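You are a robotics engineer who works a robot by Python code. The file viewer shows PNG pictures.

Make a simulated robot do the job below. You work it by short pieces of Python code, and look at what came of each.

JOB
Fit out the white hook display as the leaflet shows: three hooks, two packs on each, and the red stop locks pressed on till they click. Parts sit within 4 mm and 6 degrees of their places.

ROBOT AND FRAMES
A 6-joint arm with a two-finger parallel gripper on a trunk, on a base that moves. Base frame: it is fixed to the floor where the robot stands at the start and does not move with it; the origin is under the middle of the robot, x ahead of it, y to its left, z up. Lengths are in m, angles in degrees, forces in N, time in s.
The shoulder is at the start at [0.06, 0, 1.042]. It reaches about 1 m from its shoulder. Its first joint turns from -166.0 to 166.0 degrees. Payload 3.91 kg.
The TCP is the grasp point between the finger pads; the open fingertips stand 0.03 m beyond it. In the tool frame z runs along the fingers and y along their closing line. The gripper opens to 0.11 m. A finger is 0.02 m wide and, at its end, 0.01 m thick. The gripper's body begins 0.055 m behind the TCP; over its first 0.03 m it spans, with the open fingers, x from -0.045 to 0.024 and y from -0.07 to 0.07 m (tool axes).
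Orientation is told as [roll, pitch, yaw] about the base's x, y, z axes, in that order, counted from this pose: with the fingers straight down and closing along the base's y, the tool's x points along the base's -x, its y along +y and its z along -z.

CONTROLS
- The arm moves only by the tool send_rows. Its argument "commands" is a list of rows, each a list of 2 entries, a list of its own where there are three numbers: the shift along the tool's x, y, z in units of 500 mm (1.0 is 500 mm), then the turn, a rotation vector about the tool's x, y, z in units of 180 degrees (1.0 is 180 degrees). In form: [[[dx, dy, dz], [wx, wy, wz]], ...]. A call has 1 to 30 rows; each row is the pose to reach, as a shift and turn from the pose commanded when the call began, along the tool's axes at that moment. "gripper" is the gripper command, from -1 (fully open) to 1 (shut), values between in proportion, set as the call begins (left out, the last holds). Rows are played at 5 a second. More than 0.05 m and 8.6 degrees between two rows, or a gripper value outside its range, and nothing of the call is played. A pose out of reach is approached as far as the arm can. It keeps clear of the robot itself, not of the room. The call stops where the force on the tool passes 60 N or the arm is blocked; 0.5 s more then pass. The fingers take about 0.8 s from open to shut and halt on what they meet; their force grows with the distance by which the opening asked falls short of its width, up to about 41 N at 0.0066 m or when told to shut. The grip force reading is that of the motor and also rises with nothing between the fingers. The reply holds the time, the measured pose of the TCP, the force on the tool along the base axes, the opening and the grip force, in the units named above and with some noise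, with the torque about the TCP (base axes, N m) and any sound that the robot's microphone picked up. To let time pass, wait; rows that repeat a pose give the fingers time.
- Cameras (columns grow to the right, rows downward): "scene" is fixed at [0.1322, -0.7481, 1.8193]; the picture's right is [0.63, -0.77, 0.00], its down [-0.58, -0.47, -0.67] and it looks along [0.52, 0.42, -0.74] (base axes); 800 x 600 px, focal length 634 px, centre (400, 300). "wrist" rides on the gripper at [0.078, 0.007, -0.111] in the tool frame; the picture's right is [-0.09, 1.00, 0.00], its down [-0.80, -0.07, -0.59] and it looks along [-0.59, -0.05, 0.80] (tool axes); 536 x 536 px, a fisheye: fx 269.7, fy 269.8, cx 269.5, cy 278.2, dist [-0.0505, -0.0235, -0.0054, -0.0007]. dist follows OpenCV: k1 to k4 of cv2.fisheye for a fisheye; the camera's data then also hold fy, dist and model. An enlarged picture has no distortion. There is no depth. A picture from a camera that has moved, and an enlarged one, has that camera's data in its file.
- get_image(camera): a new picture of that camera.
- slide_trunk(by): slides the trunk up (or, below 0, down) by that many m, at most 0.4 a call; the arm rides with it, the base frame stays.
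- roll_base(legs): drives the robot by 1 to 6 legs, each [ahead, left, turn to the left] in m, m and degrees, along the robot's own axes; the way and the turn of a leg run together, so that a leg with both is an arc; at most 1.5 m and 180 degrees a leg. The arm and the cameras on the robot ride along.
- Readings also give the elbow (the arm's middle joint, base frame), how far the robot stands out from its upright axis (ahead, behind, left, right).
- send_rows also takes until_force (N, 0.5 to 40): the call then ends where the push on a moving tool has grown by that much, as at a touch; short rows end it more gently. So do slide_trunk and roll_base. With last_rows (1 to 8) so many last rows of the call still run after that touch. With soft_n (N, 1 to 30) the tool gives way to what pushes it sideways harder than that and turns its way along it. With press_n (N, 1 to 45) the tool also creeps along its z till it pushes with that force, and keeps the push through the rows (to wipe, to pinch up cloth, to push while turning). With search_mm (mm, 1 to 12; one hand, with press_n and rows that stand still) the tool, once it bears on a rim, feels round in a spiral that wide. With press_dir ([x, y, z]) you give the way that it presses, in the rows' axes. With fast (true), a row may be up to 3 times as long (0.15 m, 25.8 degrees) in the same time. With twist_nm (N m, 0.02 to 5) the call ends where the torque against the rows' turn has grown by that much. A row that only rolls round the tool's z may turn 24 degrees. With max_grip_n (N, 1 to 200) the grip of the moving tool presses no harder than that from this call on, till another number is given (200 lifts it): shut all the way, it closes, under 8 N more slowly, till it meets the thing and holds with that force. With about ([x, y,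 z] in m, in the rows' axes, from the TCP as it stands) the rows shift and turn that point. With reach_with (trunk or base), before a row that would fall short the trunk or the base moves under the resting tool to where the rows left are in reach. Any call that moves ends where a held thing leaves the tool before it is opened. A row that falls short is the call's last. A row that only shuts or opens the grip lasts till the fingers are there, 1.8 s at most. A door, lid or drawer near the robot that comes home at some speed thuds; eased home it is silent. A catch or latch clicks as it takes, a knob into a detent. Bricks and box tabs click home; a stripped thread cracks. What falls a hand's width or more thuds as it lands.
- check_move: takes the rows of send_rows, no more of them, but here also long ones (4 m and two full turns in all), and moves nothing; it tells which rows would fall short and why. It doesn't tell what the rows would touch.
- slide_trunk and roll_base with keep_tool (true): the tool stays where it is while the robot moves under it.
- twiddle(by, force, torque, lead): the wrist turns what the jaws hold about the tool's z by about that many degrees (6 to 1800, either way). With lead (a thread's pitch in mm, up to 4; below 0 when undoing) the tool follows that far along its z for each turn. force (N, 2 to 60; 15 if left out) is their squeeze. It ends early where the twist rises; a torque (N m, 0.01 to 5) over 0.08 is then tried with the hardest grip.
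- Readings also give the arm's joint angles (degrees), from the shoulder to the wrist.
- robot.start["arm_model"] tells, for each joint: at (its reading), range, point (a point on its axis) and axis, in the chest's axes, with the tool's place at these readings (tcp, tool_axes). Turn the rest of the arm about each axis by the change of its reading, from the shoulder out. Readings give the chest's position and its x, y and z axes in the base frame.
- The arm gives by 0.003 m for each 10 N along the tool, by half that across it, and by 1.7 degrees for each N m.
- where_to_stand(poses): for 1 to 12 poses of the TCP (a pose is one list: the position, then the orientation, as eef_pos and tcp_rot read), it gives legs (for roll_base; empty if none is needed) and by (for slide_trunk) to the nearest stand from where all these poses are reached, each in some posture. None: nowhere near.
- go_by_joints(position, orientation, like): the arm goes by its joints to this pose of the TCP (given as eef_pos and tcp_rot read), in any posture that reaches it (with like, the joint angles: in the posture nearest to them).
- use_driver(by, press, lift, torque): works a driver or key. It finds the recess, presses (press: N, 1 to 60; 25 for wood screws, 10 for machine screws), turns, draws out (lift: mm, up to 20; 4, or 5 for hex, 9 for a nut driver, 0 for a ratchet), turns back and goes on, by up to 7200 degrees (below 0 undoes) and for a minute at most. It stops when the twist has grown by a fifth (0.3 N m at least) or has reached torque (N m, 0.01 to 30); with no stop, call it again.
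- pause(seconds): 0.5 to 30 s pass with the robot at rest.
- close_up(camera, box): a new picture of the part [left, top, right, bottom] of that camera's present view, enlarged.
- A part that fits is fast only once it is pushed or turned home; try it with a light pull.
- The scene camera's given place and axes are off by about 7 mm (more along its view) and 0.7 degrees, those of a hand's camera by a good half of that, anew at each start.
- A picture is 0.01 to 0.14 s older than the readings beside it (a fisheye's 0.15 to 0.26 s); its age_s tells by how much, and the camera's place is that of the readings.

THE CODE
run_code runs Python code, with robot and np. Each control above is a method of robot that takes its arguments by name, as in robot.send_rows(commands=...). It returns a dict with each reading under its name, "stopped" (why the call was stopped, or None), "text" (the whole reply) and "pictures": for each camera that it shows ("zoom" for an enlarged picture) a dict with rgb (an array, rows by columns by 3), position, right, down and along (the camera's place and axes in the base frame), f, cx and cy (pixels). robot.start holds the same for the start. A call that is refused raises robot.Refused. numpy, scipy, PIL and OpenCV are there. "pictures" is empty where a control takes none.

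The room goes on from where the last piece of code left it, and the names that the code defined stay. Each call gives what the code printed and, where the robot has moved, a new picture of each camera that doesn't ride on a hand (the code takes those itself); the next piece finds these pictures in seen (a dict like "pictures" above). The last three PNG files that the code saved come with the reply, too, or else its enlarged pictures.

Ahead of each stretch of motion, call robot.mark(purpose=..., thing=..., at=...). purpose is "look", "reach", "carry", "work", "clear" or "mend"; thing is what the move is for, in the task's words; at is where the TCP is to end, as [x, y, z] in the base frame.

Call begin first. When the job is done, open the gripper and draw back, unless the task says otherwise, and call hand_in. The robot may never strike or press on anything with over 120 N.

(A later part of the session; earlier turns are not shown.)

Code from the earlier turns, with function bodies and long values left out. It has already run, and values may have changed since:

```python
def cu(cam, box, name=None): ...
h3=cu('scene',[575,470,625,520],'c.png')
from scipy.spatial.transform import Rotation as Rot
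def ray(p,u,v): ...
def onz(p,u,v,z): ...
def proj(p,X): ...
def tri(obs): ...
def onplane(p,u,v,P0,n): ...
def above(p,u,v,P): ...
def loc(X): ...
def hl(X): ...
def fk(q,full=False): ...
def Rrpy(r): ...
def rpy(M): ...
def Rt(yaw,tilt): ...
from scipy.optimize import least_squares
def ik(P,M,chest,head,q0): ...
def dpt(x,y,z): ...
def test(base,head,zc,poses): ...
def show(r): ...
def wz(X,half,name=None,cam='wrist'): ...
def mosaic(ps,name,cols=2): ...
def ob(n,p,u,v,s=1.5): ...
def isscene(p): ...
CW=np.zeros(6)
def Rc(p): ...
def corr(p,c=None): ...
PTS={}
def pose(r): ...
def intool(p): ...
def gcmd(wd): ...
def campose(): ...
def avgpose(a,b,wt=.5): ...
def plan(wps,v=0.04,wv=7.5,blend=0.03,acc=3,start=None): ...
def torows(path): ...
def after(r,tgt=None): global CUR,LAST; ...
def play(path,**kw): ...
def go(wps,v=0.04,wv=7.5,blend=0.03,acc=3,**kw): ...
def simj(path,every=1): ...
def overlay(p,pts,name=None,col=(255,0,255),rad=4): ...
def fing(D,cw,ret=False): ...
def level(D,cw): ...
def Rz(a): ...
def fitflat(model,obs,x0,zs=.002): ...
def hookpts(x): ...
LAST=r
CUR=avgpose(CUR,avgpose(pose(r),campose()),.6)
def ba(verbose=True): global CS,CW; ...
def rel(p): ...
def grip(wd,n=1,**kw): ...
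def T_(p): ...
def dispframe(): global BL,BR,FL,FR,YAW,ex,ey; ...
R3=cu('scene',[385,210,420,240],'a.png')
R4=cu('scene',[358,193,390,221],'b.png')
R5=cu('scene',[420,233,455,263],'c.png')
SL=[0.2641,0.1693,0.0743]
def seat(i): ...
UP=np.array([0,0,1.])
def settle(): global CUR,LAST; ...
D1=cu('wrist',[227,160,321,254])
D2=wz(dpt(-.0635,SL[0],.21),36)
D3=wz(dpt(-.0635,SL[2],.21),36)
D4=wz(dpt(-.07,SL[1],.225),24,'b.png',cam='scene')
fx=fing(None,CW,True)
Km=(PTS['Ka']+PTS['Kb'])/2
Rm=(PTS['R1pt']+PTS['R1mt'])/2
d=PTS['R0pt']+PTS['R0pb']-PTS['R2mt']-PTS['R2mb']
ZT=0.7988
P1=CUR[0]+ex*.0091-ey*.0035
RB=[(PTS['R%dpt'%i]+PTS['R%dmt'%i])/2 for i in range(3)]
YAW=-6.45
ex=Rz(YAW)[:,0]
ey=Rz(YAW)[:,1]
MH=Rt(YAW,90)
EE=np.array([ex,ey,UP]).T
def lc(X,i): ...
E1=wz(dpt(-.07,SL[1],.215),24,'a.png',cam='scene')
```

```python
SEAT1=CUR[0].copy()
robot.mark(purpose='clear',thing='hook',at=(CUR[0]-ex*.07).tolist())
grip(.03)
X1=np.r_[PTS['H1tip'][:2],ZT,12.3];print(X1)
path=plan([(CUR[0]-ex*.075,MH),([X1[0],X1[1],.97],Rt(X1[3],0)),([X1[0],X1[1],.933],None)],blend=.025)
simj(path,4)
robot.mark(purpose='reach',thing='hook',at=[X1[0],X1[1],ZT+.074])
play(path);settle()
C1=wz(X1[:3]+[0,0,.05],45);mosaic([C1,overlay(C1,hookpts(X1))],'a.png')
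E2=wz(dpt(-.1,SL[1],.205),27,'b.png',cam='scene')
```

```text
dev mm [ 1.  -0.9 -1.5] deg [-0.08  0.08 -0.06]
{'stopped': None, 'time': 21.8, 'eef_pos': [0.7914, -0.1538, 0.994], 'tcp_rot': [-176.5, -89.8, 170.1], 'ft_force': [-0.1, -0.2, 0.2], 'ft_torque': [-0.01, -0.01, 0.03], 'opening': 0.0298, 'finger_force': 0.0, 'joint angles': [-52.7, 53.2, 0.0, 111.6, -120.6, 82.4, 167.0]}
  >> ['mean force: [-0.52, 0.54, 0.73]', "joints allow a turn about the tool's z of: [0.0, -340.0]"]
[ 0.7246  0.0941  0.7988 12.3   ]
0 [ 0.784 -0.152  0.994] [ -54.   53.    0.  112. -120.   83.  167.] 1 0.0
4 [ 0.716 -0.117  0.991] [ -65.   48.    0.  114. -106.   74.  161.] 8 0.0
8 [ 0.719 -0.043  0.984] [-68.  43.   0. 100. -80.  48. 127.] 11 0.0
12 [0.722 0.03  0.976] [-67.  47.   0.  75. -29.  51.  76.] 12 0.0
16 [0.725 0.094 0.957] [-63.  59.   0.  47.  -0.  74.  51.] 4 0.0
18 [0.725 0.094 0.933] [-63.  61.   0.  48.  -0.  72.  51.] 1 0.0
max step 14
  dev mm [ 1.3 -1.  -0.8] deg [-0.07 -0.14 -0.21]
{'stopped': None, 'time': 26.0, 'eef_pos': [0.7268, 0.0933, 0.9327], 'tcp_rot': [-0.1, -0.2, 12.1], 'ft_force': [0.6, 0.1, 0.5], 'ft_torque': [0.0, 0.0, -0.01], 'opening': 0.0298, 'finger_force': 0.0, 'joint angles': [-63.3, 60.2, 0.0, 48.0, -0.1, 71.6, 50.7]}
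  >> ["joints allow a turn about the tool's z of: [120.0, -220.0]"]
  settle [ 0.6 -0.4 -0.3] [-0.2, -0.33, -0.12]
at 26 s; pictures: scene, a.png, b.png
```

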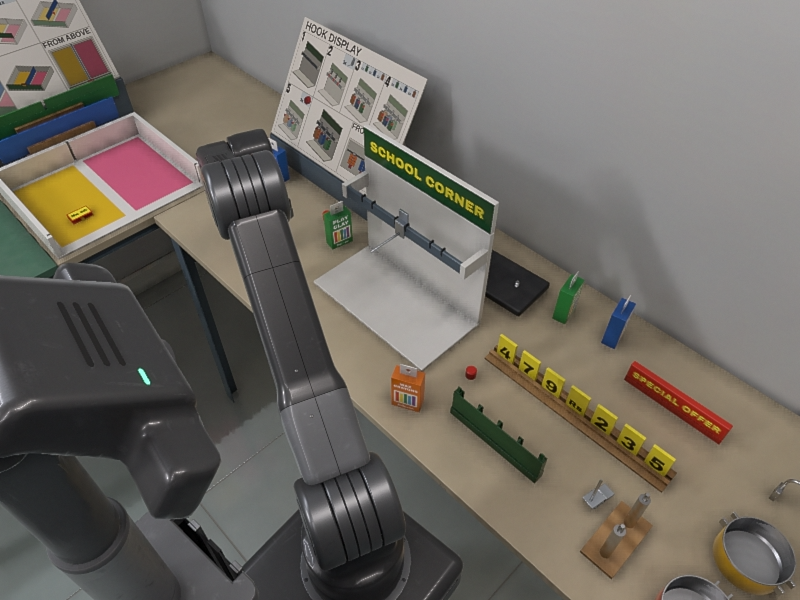

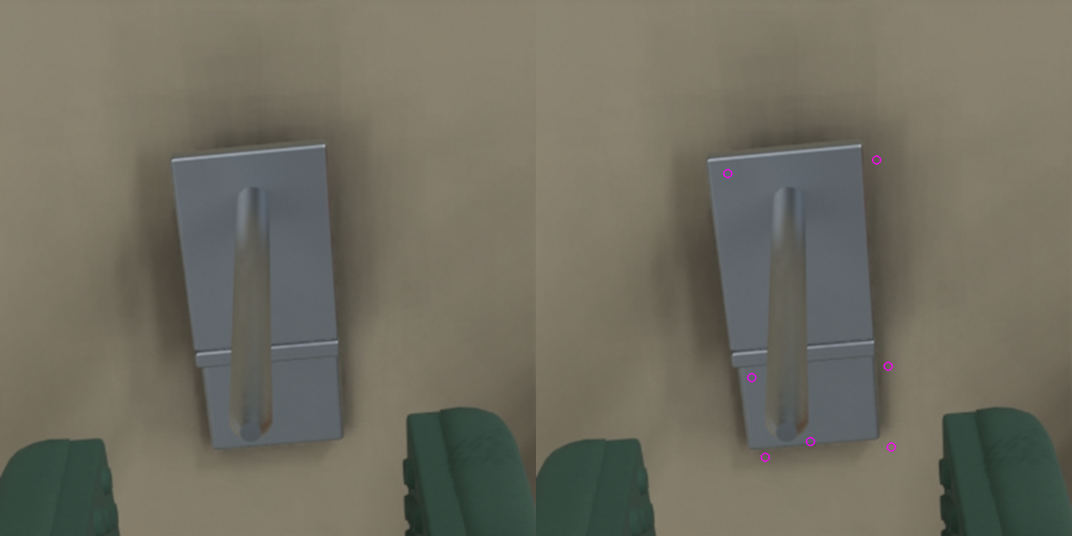

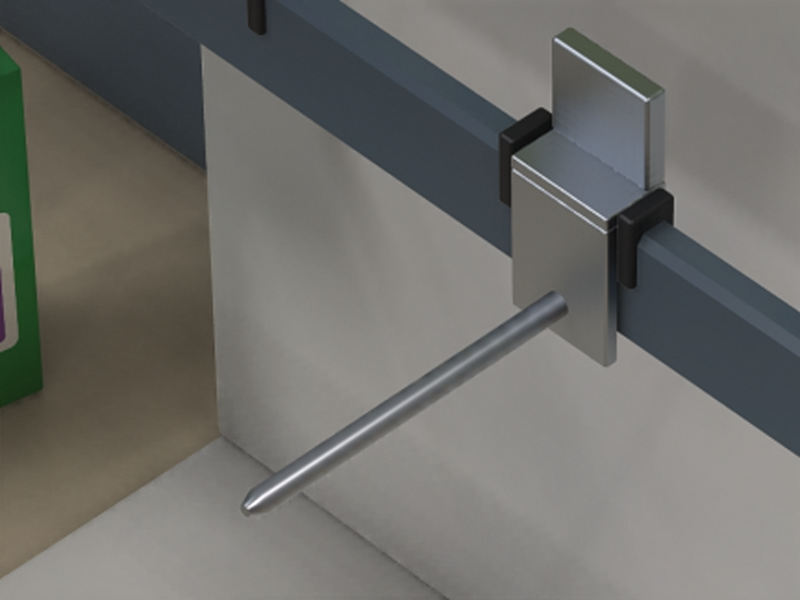

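```python
HK=dict(a=(-7.7,11.8,15),b=(-7.7,-11.8,15),wl=(26.8,11.8,15),wr=(26.8,-11.8,15),tl=(47.3,11.8,5.2),tr=(47.3,-11.8,5.2),tip=(0,0,90))
HK={k:np.array(v)/1000 for k,v in HK.items()}
X=fitflat(HK,[(rel(C1),dict(b=(172,159),a=(326,145),wl=(338,353),wr=(196,365),tr=(212,448),tl=(342,437),tip=(251,430)))],(.72,.09,12),zs=.0003)
ob('H1a',C1,326,145);ob('H1b',C1,172,159);ob('H1tip',C1,251,430)
print(lc(onplane(corr(E2),245,509,RB[1]-ey*.0005,ey),1),lc(onplane(corr(E2),559,302,RB[1]-ey*.0005,ey),1))
HG=.075
robot.mark(purpose='reach',thing='hook',at=[X[0],X[1],ZT+HG])
go([([X[0],X[1],.915],Rt(X[3],0)),([X[0],X[1],ZT+HG],None)],v=.015)
grip(0)
G1=cu('wrist',[232,188,316,272],'a.png')
```

```text
fit [ 0.7237  0.0918  0.7988 12.2368] res [-0.8 -0.5 -0.2 -0.3  0.3  2.   0.8  1.6 -0.5 -0.6  0.1  0.1  0.3 -1.5
 -0.1]
[-76.8  -0.5 -27.4] [ -2.   -0.5 -26.8]
  dev mm [-0.2  0.4  0.4] deg [-0.08 -0.17 -0.17]
{'stopped': None, 'time': 28.1, 'eef_pos': [0.7242, 0.0914, 0.8751], 'tcp_rot': [-0.1, -0.2, 12.1], 'ft_force': [0.3, -0.2, -0.4], 'ft_torque': [0.0, -0.01, 0.01], 'opening': 0.0298, 'finger_force': 0.2, 'joint angles': [-63.5, 64.1, 0.0, 50.3, -0.1, 65.5, 51.0]}
  >> ["joints allow a turn about the tool's z of: [120.0, -220.0]"]
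  dev mm [-0.4  0.9  0.5] deg [-0.04  0.02  0.44]
{'stopped': None, 'time': 29.1, 'eef_pos': [0.7245, 0.0912, 0.8751], 'tcp_rot': [-0.1, 0.0, 12.6], 'ft_force': [0.1, 0.8, -0.3], 'ft_torque': [0.01, 0.01, 0.0], 'opening': 0.004, 'finger_force': 40.9, 'joint angles': [-63.5, 64.1, 0.0, 50.2, -0.1, 65.6, 50.5]}
  >> ['mean force: [0.12, 0.01, -0.16]', "joints allow a turn about the tool's z of: [120.0, -220.0]"]
at 29 s; pictures: scene, a.png
```

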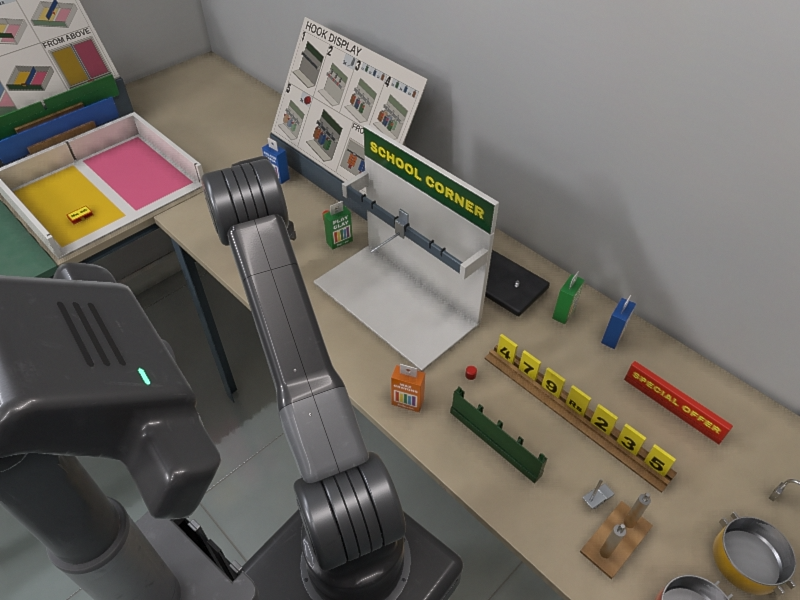

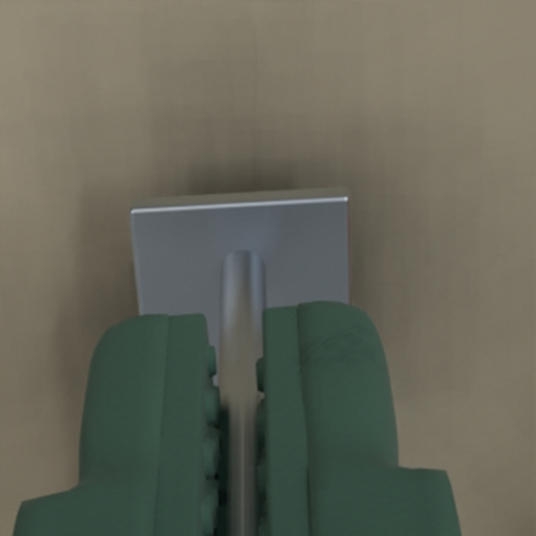

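```python
def inhand_hook(G,a,b):
    zp=CUR[0][2]-ZT-.015
    a_=onz(T_(G),*a,zp);b_=onz(T_(G),*b,zp);roll=np.degrees(np.arctan2(-(a_-b_)[0],(a_-b_)[1]));print('inhand',(a_+b_)/2,np.linalg.norm(a_-b_),roll)
    return (a_+b_)/2,roll
km,roll=inhand_hook(G1,(348,198),(131,211))
MK=MH@Rz(-roll)
def hookpose(i,dx,dz): return RB[i]+ex*(-.002+dx)+UP*(-.0352+dz)-MK@km
path=plan([(CUR[0]+UP*.085,None),(hookpose(0,-.05,.04),MK),(hookpose(0,-.008,.031),MK)])
simj(path,4)
robot.mark(purpose='carry',thing='hook',at=hookpose(0,0,0).tolist())
play(path);settle()
RIBS=[v for k,v in PTS.items() if k[0]=='R']
D1=cu('wrist',[227,160,321,254]);mosaic([D1,overlay(D1,RIBS)],'a.png')
D4=wz(RB[0]-ex*.006+UP*.004,24,'b.png',cam='scene')
```

```text
inhand [0.0065 0.0002 0.0604] 0.023519926960407878 1.3426165785126265
0 [0.723 0.093 0.881] [-63.  64.   0.  50.  -0.  66.  51.] 1 0.0
4 [0.726 0.078 0.967] [-65.  54.   0.  56.  -9.  66.  57.] 7 0.0
8 [0.734 0.033 0.99 ] [-69.  47.   0.  80. -49.  49.  94.] 12 0.0
12 [ 0.742 -0.012  1.014] [-68.  47.   0.  95. -89.  60. 133.] 8 0.0
16 [ 0.766 -0.052  1.03 ] [ -64.   53.    0.   99. -108.   81.  152.] 3 0.0
18 [ 0.791 -0.055  1.025] [ -61.   54.    0.   98. -111.   79.  152.] 1 0.0
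max step 12
  dev mm [ 0.5 -0.9 -1.1] deg [-0.2   0.36  0.17]
{'stopped': None, 'time': 33.4, 'eef_pos': [0.7921, -0.056, 1.0236], 'tcp_rot': [-79.0, -88.4, 72.7], 'ft_force': [-0.5, -0.6, -0.6], 'ft_torque': [-0.01, 0.0, 0.04], 'opening': 0.004, 'finger_force': 41.0, 'joint angles': [-60.5, 53.7, 0.0, 97.5, -110.8, 78.6, 151.8]}
  >> ["joints allow a turn about the tool's z of: [20.0, -320.0]"]
  settle [1.  0.  0.7] [0.1, 0.2, -0.48]
at 34 s; pictures: scene, a.png, b.png
```

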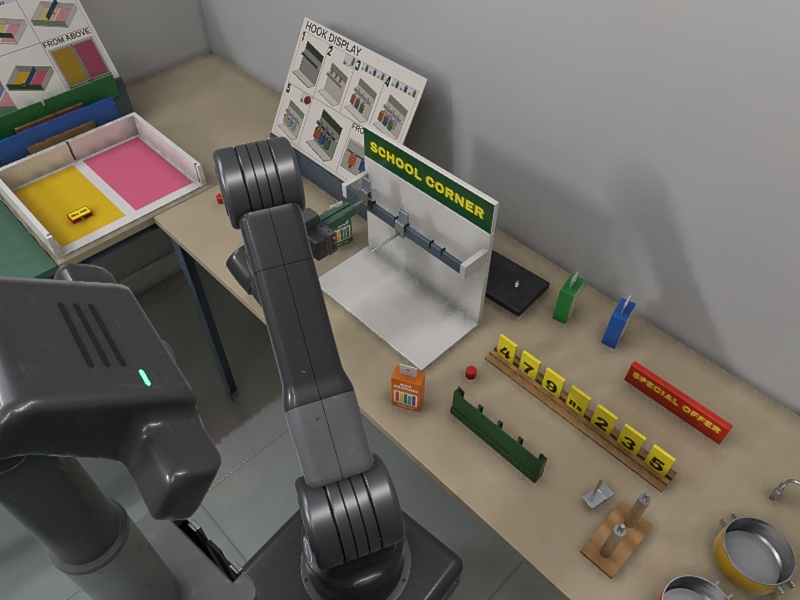

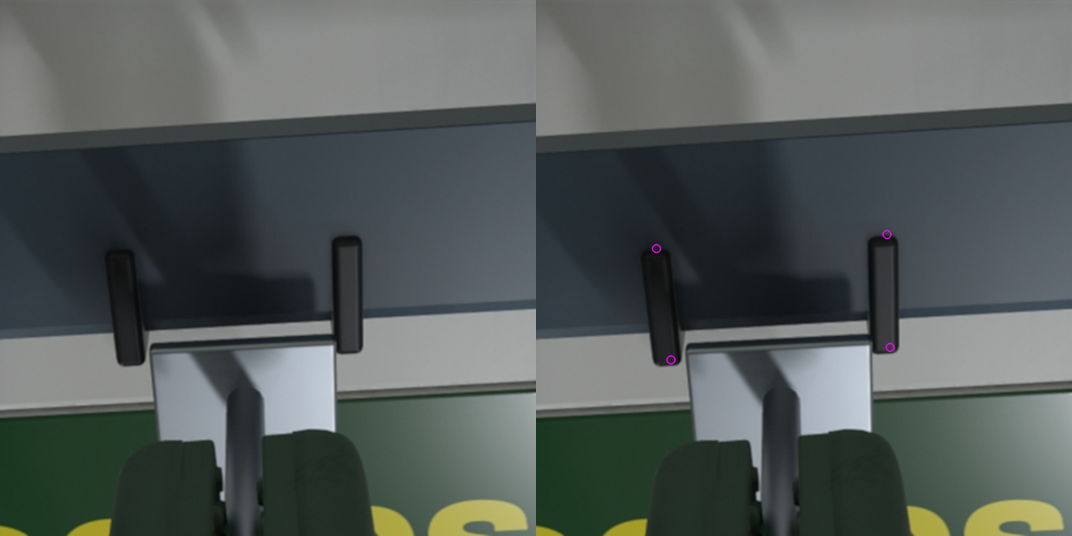

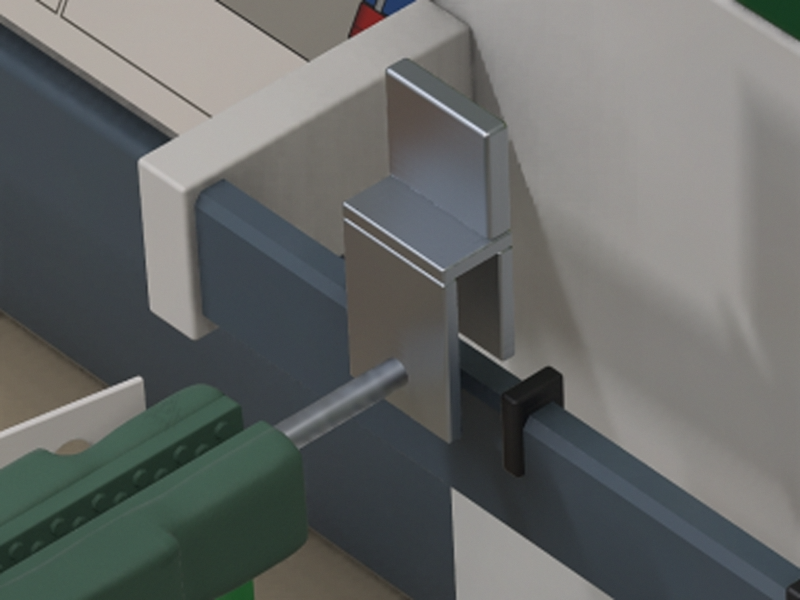

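```python
def hookoff(i,D1,D4,ribs,wa,wb,sa,sb):
    q=corr(D1)
    def f(t):
        q2=dict(q);q2['position']=q['position']+t
        return np.concatenate([proj(q2,PTS['R%d%s'%(i,k)])-uv for k,uv in ribs.items()]+[t/.001])
    t=least_squares(f,np.zeros(3),x_scale=.001).x;q['position']=q['position']+t
    a,ea=tri([(q,*wa),(corr(D4),*sa)]);b,eb=tri([(q,*wb),(corr(D4),*sb)]);K=(a+b)/2
    print('camshift',t*1000,ea,eb,'plate',lc(K,i),'roll',np.degrees((a-b)[2]/.0235),'by kinematics',lc(CUR[0]+CUR[1]@km,i))
    return K
K=hookoff(0,D1,D4,dict(pt=(349,352),pb=(347,239),mt=(131,365),mb=(120,253)),(336,341),(152,350),(350,373),(452,442))
for k,uv in dict(pt=(349,352),pb=(347,239),mt=(131,365),mb=(120,253)).items(): ob('R0'+k,D1,*uv,2)
```

```text
camshift [-0.468   0.4833 -0.8823] [0.0002, 0.0002] [0.0, 0.0] plate [-9.4  0.8 -5.7] roll 0.397160221411979 by kinematics [-9.3 -0.3 -4.7]
at 34 s; pictures: none, as the robot has not moved
```

```python
def lowerhook(i,K,dy=None):
    d=(K-RB[i])@EE
    P1=CUR[0]+ex*(-.0021-d[0])+ey*(-d[1] if dy is None else dy);dn=.035+d[2]
    robot.mark(purpose='carry',thing='hook',at=(P1-UP*dn).tolist())
    path=plan([(P1,MK),(P1-UP*(dn-.0005),MK)],v=.005,blend=.004)
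    path+=[(P1-UP*(dn+k),MK) for k in (.0003,.0011,.0019)]
    return play(path,until_force=4)
r=lowerhook(0,K,-.0006)
E1=wz(RB[0]-ex*.006-UP*.008,24,'a.png',cam='scene')
```

```text
{'stopped': "stopped in row 7: the force on the tool changed by as much as was asked; the commanded pose now lies on the row's line, as far along as the tool got", 'time': 35.8, 'eef_pos': [0.7988, -0.0578, 1.0165], 'tcp_rot': [-87.8, -88.8, 81.4], 'ft_force': [0.0, -0.9, -0.2], 'ft_torque': [0.0, 0.01, -0.03], 'opening': 0.004, 'finger_force': 40.5, 'joint angles': [-59.7, 54.9, 0.0, 97.0, -111.7, 78.8, 152.9]}
  >> ["joints allow a turn about the tool's z of: [20.0, -320.0]", "stopped in row 7: the force on the tool changed by as much as was asked; the commanded pose now lies on the row's line, as far along as the tool got"]
at 36 s; pictures: scene, a.png
```

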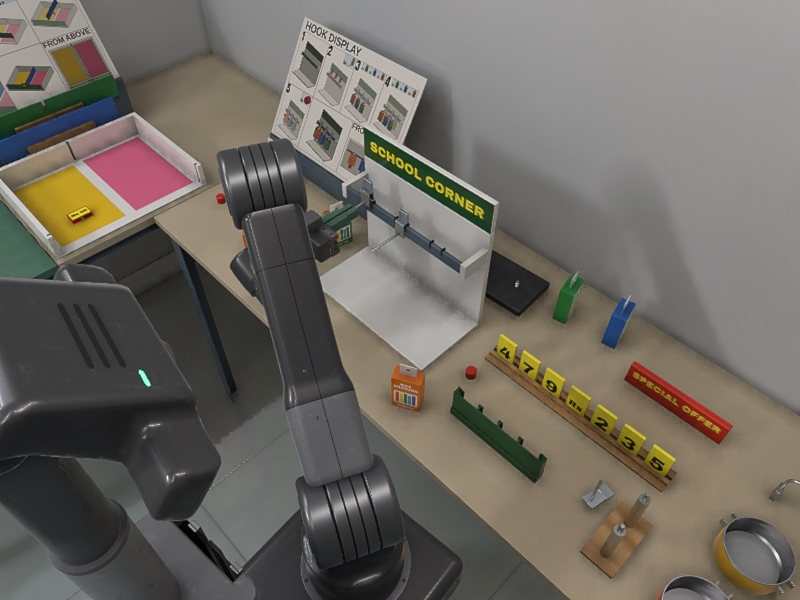

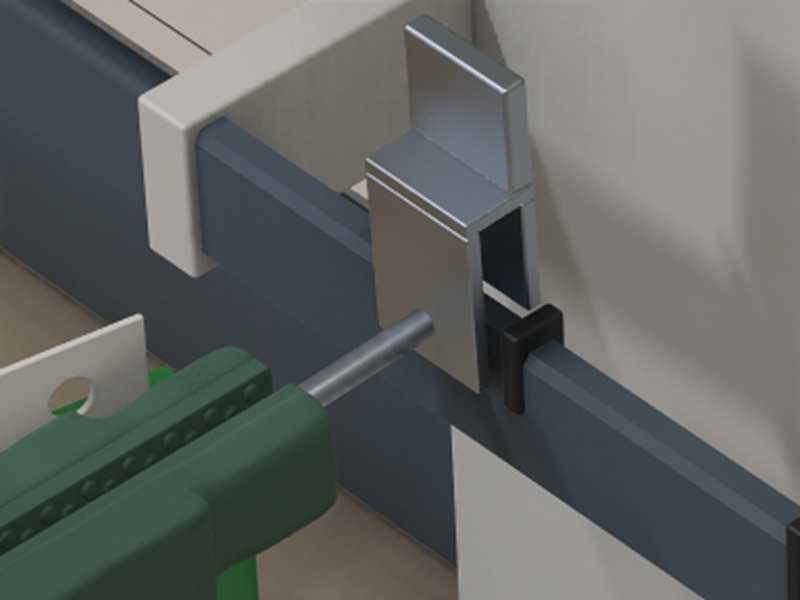

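```python
D1=cu('wrist',[237,185,307,255],'a.png')
print([lc(onplane(corr(E1),*uv,RB[0]-ex*.002,ex),0) for uv in [(367,174),(470,240),(378,326),(479,394)]], lc(CUR[0]+CUR[1]@km,0))
D4=wz(RB[0]+ex*.003-ey*.008-UP*.004,12,'b.png',cam='scene')
```

```text
[array([-2. , 15.8, 16. ]), array([-2. , -8.5, 16.7]), array([ -2. ,  15.2, -14.4]), array([ -2. ,  -9. , -14.1])] [ -2.9  -0.  -12.7]
at 36 s; pictures: a.png, b.png
```

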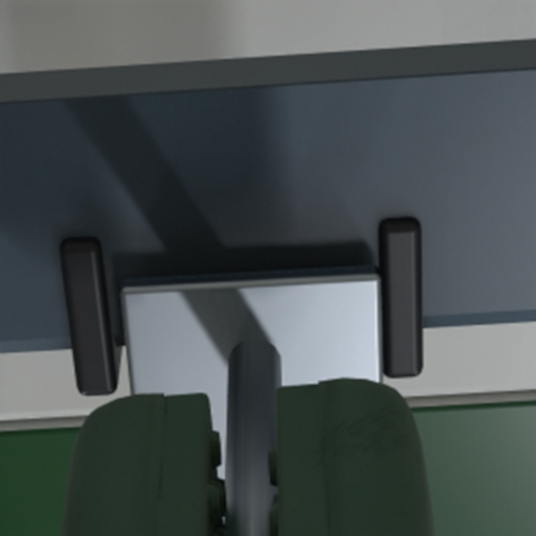

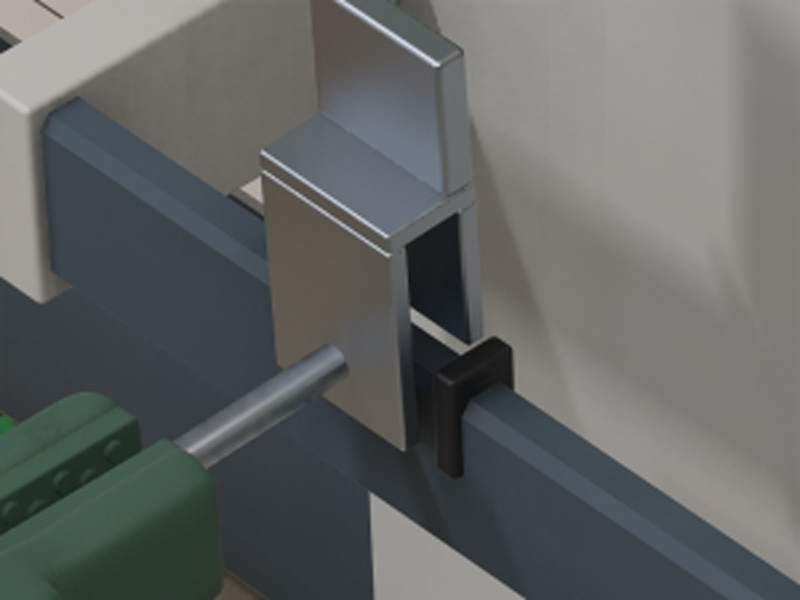

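```python
K=hookoff(0,D1,D4,dict(pt=(404,375),pb=(401,221),mt=(97,393),mb=(81,241)),(378,276),(123,288),(276,360),(406,450))
print(lc(CUR[0],0), lc(pose(LAST)[0],0), lc(campose()[0],0))
```

```text
camshift [ 0.378  -1.1386 -0.4404] [0.0005, 0.0005] [0.0002, 0.0002] plate [ -3.5   0.8 -11.8] roll 1.1047925575185633 by kinematics [ -2.9  -0.  -12.7]
[-63.4  -0.3  -6.1] [-62.5  -1.9  -5.7] [-64.2   1.4  -6.5]
at 36 s; pictures: none, as the robot has not moved
```

```python
MK=Rot.from_rotvec(ex*np.radians(-.8)).as_matrix()@CUR[1]
P1=CUR[0]+ex*.0012-ey*.0010;dn=.035-.0118
robot.mark(purpose='carry',thing='hook',at=(P1-UP*dn).tolist())
path=[(P1,MK)]+[(P1-UP*k,MK) for k in (.0005,.002,.005,.009,.0135,.018,.021,dn-.0005,dn+.0003,dn+.0011,dn+.0019)]
r=play(path,until_force=4)
E1=wz(RB[0]-ex*.006-UP*.008,24,'a.png',cam='scene')
```

```text
{'stopped': "stopped in row 10: the force on the tool changed by as much as was asked; the commanded pose now lies on the row's line, as far along as the tool got", 'time': 38.3, 'eef_pos': [0.8005, -0.0582, 0.9964], 'tcp_rot': [-88.4, -87.8, 82.0], 'ft_force': [1.2, 0.3, -2.4], 'ft_torque': [0.03, 0.11, 0.0], 'opening': 0.004, 'finger_force': 41.0, 'joint angles': [-59.4, 57.2, 0.0, 96.7, -112.4, 79.4, 154.1]}
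  >> ["joints allow a turn about the tool's z of: [10.0, -320.0]", "stopped in row 10: the force on the tool changed by as much as was asked; the commanded pose now lies on the row's line, as far along as the tool got"]
at 38 s; pictures: scene, a.png
```

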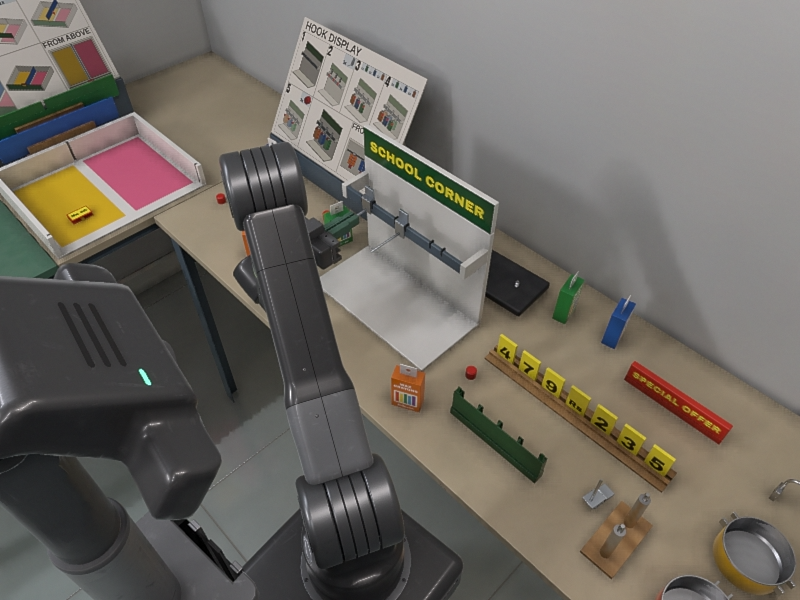

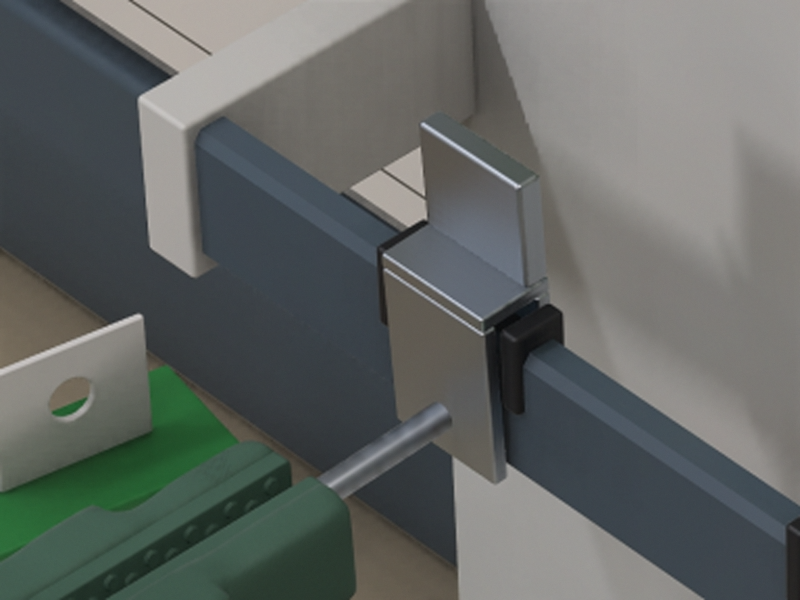

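```python
print([lc(onplane(corr(E1),*uv,RB[0]-ex*.002,ex),0) for uv in [(384,267),(485,333),(398,416),(497,483)]], lc(CUR[0]+CUR[1]@km,0))
print(np.degrees(Rot.from_matrix(CUR[1]@MH.T).as_rotvec())@EE)
D1=cu('wrist',[237,185,307,255],'a.png')
```

```text
[array([-2. , 12.9, -1. ]), array([ -2. , -11.2,  -0.4]), array([ -2. ,  11.4, -30.9]), array([ -2. , -12.5, -30.5])] [ -1.   -1.2 -32.8]
[-2.0563  0.0674  0.0454]
at 38 s; pictures: a.png
```

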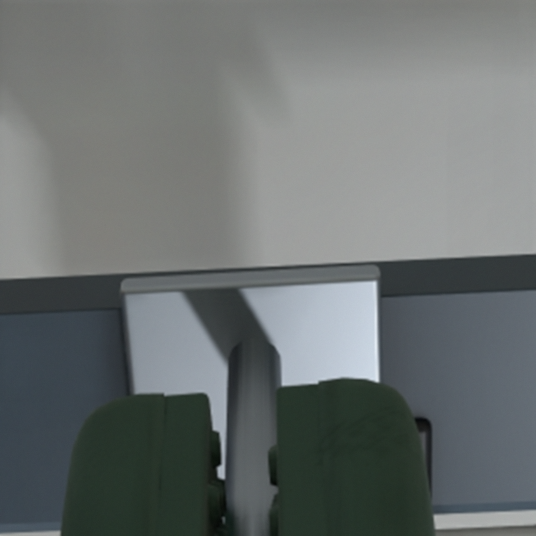

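```python
E1=wz(RB[0]-ex*.006-UP*.008,17,'a.png',cam='scene')
E2=wz(RB[1]-ex*.006-UP*.008,17,'b.png',cam='scene')
G2=cu('wrist',[232,188,316,272]);G3=cu('wrist',[232,240,316,324]);mosaic([G1,G2,G3],'c.png',3)
```

```text
at 38 s; pictures: a.png, b.png, c.png
```

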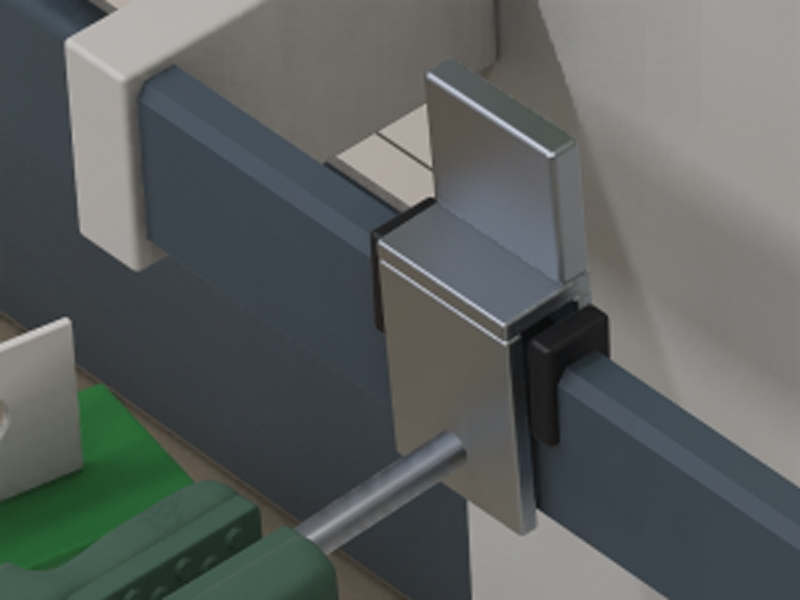

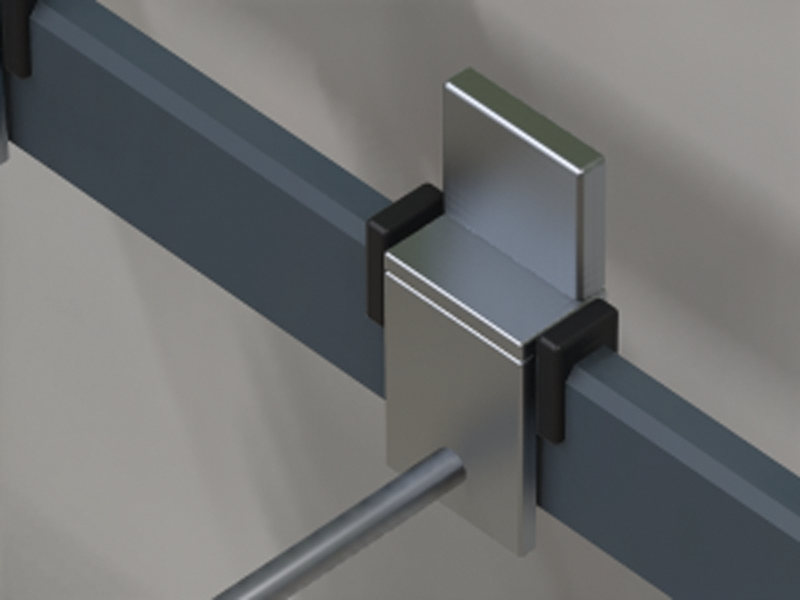

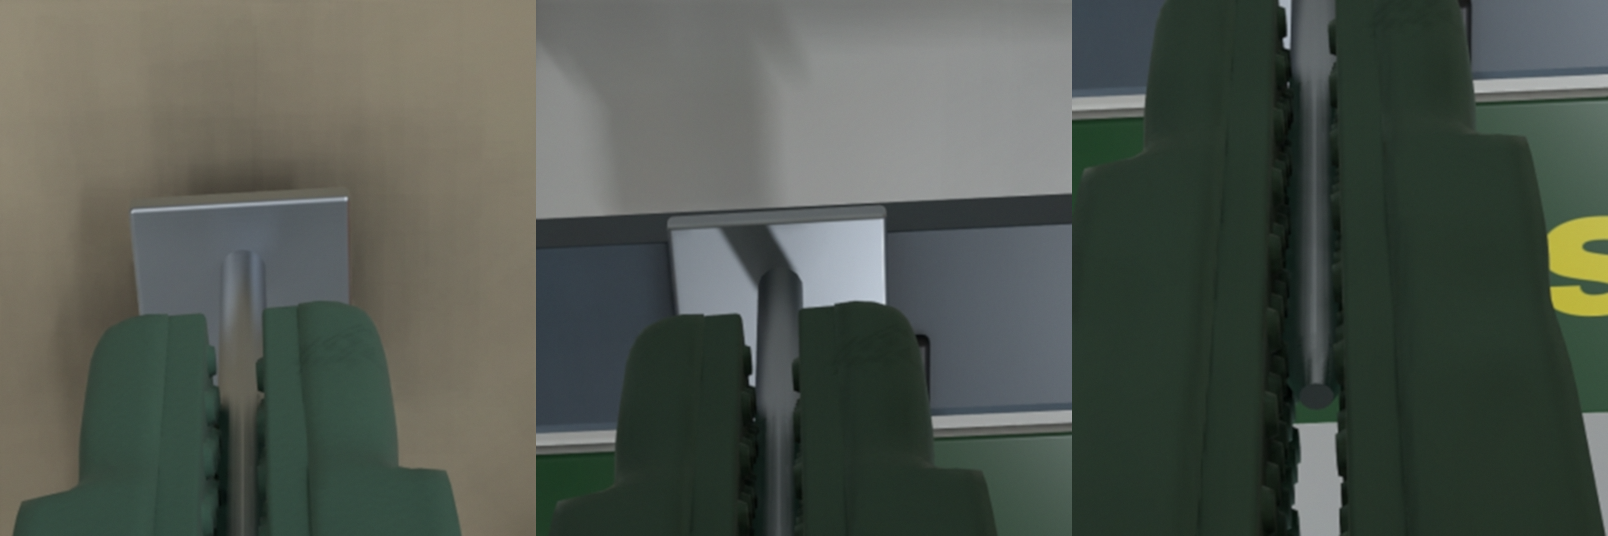

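```python
tipT=onz(T_(G3),244,396,km[2]-.075);pl=(onz(T_(G2),132,229,km[2])+onz(T_(G2),349,218,km[2]))/2-[.0077,0,0]
pit=np.degrees(np.arctan2(tipT[0]-pl[0],.075));print(tipT,pl,pit)
pit=float(np.clip(pit,2,3))
Cn=CUR[0]+CUR[1]@(pl+[-.012,0,.0075]);Rp=Rot.from_rotvec(ey*np.radians(pit)).as_matrix()
P1=Cn+Rp@(CUR[0]-Cn);MK=Rp@CUR[1]
robot.mark(purpose='work',thing='hook',at=(P1-UP*.0035).tolist())
r=play([avgpose(CUR,(P1,MK))]+[(P1-UP*k,MK) for k in (.0002,.0012,.0022,.003,.0038,.0046,.0054)],until_force=5)
E1=wz(RB[0]-ex*.006-UP*.008,17,'a.png',cam='scene')
```

```text
[-0.0008 -0.0002 -0.0146] [-0.0034  0.0002  0.0604] 1.9353451697662616
{'stopped': "stopped in row 8: the force on the tool changed by as much as was asked; the commanded pose now lies on the row's line, as far along as the tool got", 'time': 40.5, 'eef_pos': [0.7977, -0.0583, 0.9953], 'tcp_rot': [-43.3, -87.0, 37.0], 'ft_force': [0.6, -1.0, -0.1], 'ft_torque': [0.02, 0.02, 0.01], 'opening': 0.004, 'finger_force': 40.8, 'joint angles': [-59.6, 56.5, 0.0, 97.0, -111.3, 77.5, 153.6]}
  >> ["joints allow a turn about the tool's z of: [10.0, -320.0]", "stopped in row 8: the force on the tool changed by as much as was asked; the commanded pose now lies on the row's line, as far along as the tool got"]
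at 41 s; pictures: scene, a.png
```

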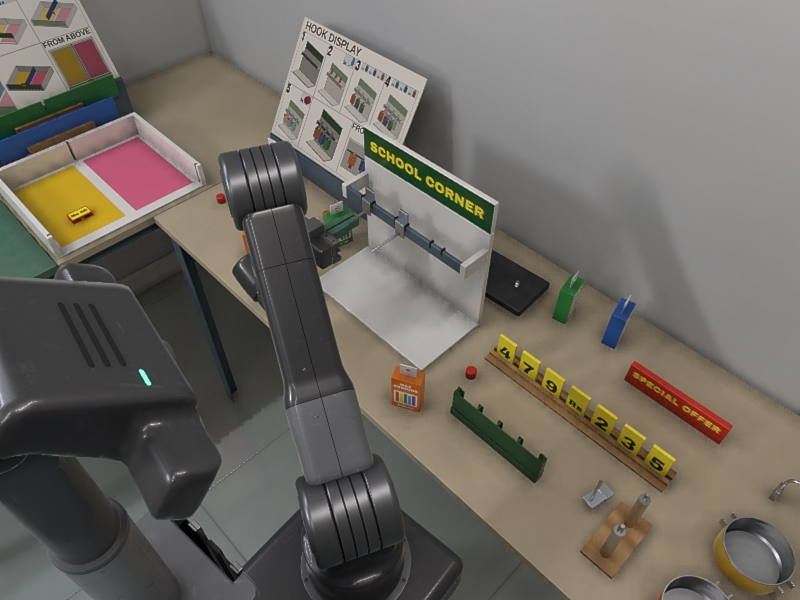

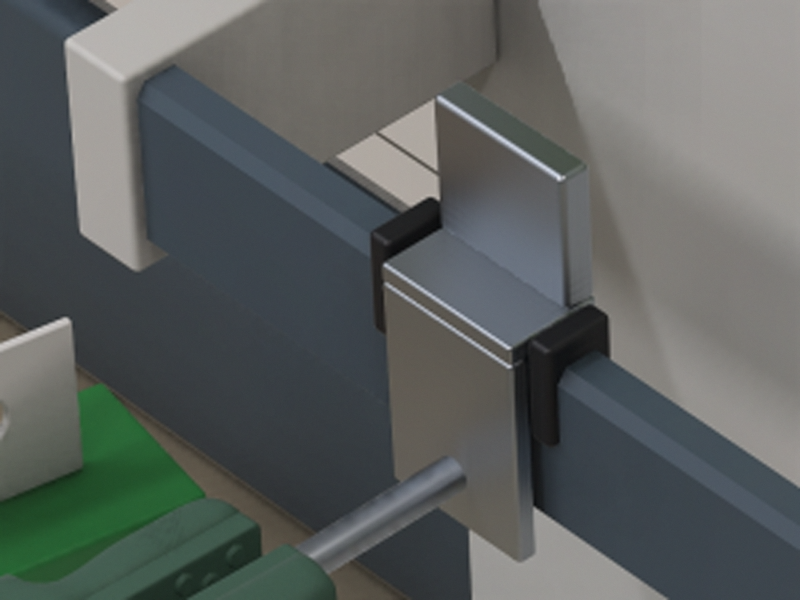

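```python
h3b=cu('scene',[575,470,625,520]);print(np.abs(h3b['rgb'].astype(float)-h3['rgb']).mean())
X3=fitflat(HK,[(h3,dict(a=(187,328),b=(309,460),wr=(488,334),tl=(458,159),tr=(574,287),tip=(418,119)))],(.69,-.7,-17),zs=.0003)
path=plan([(CUR[0]-ex*.075,None),([.68,-.36,1.02],Rt(-12,15)),([X3[0],X3[1],.99],Rt(X3[3],0)),([X3[0],X3[1],.933],None)],blend=.03,v=.045)
simj(path,2);print(robot.check_move(commands=torows(path))['text'])
```

```text
15.054388888888889
fit [  0.6932  -0.7001   0.7988 -17.6542] res [ 1.8 -1.8  0.3  2.3  0.7 -0.7 -2.9 -0.7  1.8  1.9 -1.7 -1.  -0.1]
0 [ 0.791 -0.057  0.995] [ -61.   56.    0.   98. -110.   78.  154.] 1 0.0
2 [ 0.736 -0.054  0.995] [ -67.   55.    0.  102. -104.   81.  155.] 4 0.0
4 [ 0.716 -0.104  0.999] [-67.  46.   0. 111. -98.  70. 155.] 7 0.0
6 [ 0.707 -0.166  1.004] [-63.  35.   0. 119. -93.  56. 150.] 7 0.0
8 [ 0.699 -0.227  1.009] [-57.  25.   0. 124. -81.  42. 136.] 8 0.0
10 [ 0.69  -0.289  1.014] [-51.  17.   0. 125. -55.  34. 106.] 17 0.0
12 [ 0.682 -0.351  1.019] [-40.  12.   0. 120. -22.  39.  68.] 18 0.0
14 [ 0.683 -0.432  1.014] [-24.  10.   0. 120. -11.  41.  45.] 11 0.0
16 [ 0.686 -0.519  1.006] [ -6.  12.   0. 117.  -4.  43.  23.] 10 0.0
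18 [ 0.69  -0.605  0.998] [ 10.  18.   0. 111.  -0.  47.   6.] 8 0.0
20 [ 0.693 -0.688  0.987] [ 22.  25.   0. 103.   0.  51.  -5.] 6 0.0
22 [ 0.693 -0.7    0.94 ] [ 24.  31.   0. 105.  -0.  45.  -7.] 4 0.0
23 [ 0.693 -0.7    0.933] [ 24.  32.   0. 105.  -0.  43.  -7.] 1 0.0
max step 20
every row is in reach
at 41 s; pictures: scene, 177_zoom.png
```

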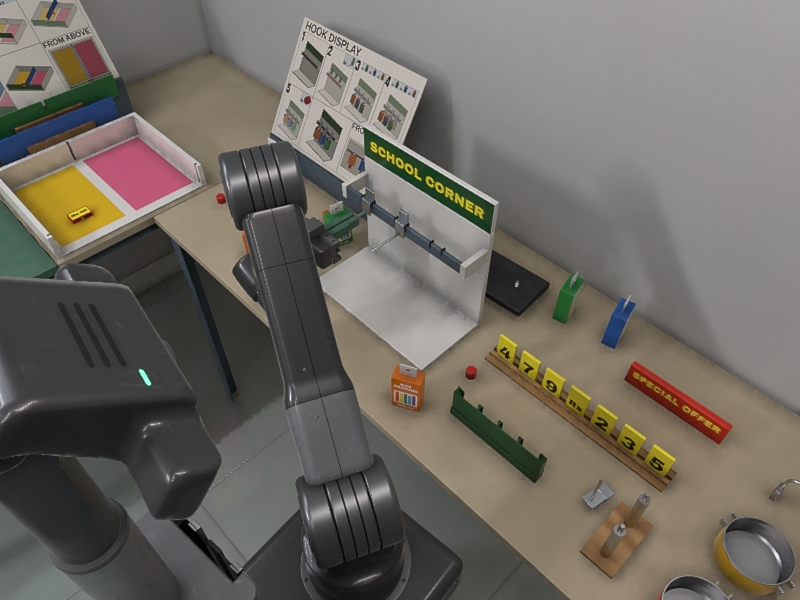

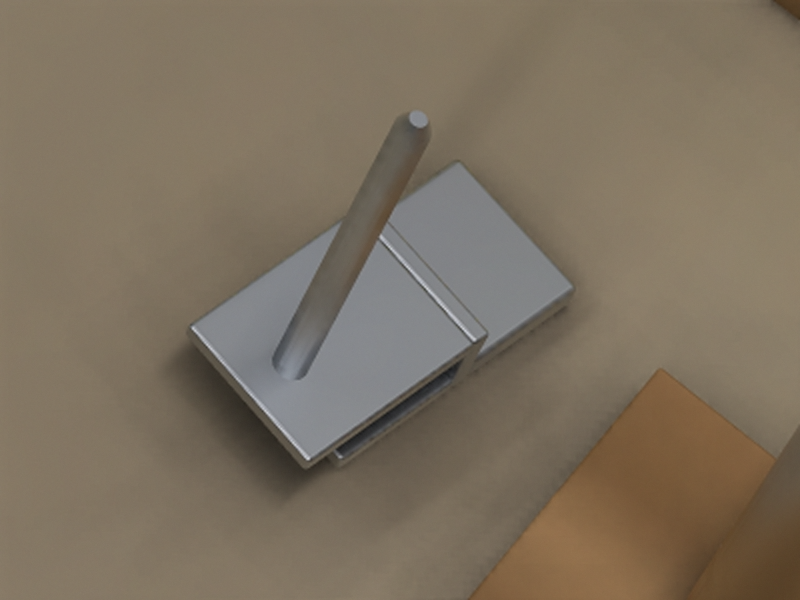

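```python
robot.mark(purpose='clear',thing='hook',at=(CUR[0]-ex*.075).tolist())
grip(.03)
path=plan([(CUR[0]-ex*.075,None),([.68,-.36,1.02],Rt(-12,12)),([X3[0],X3[1],.99],Rt(X3[3],0)),([X3[0],X3[1],.933],None)],blend=.03,v=.045)
robot.mark(purpose='reach',thing='hook',at=[X3[0],X3[1],ZT+.074])
play(path);settle()
C1=wz(X3[:3]+[0,0,.05],45);mosaic([C1,overlay(C1,hookpts(X3)),robot.get_image(camera='wrist')['pictures']['wrist']],'a.png',3)
E2=wz(RB[0]-ex*.04-ey*.045-UP*.02,42,'b.png',cam='scene')
```

```text
dev mm [0.3 0.  0.5] deg [-0.01 -0.01  0.05]
{'stopped': None, 'time': 41.4, 'eef_pos': [0.7984, -0.0589, 0.9961], 'tcp_rot': [-43.6, -87.1, 37.4], 'ft_force': [0.0, -0.4, -0.2], 'ft_torque': [0.01, 0.0, -0.01], 'opening': 0.0298, 'finger_force': 0.0, 'joint angles': [-59.6, 56.4, 0.0, 97.1, -111.3, 77.5, 153.5]}
  >> ['mean force: [0.41, -0.14, 0.15]', "joints allow a turn about the tool's z of: [10.0, -320.0]"]
  dev mm [-1.9  1.8  1.4] deg [-0.01 -0.08 -0.08]
{'stopped': None, 'time': 47.1, 'eef_pos': [0.6925, -0.698, 0.9351], 'tcp_rot': [0.0, -0.1, -17.7], 'ft_force': [0.8, 0.4, 0.3], 'ft_torque': [0.03, -0.01, -0.01], 'opening': 0.0298, 'finger_force': 0.0, 'joint angles': [23.5, 31.3, 0.0, 105.2, 0.0, 43.4, -6.3]}
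  >> ["joints allow a turn about the tool's z of: [180.0, -160.0]"]
  settle [-0.9  0.9  0.8] [0.33, -0.31, 0.01]
at 48 s; pictures: scene, a.png, b.png
```

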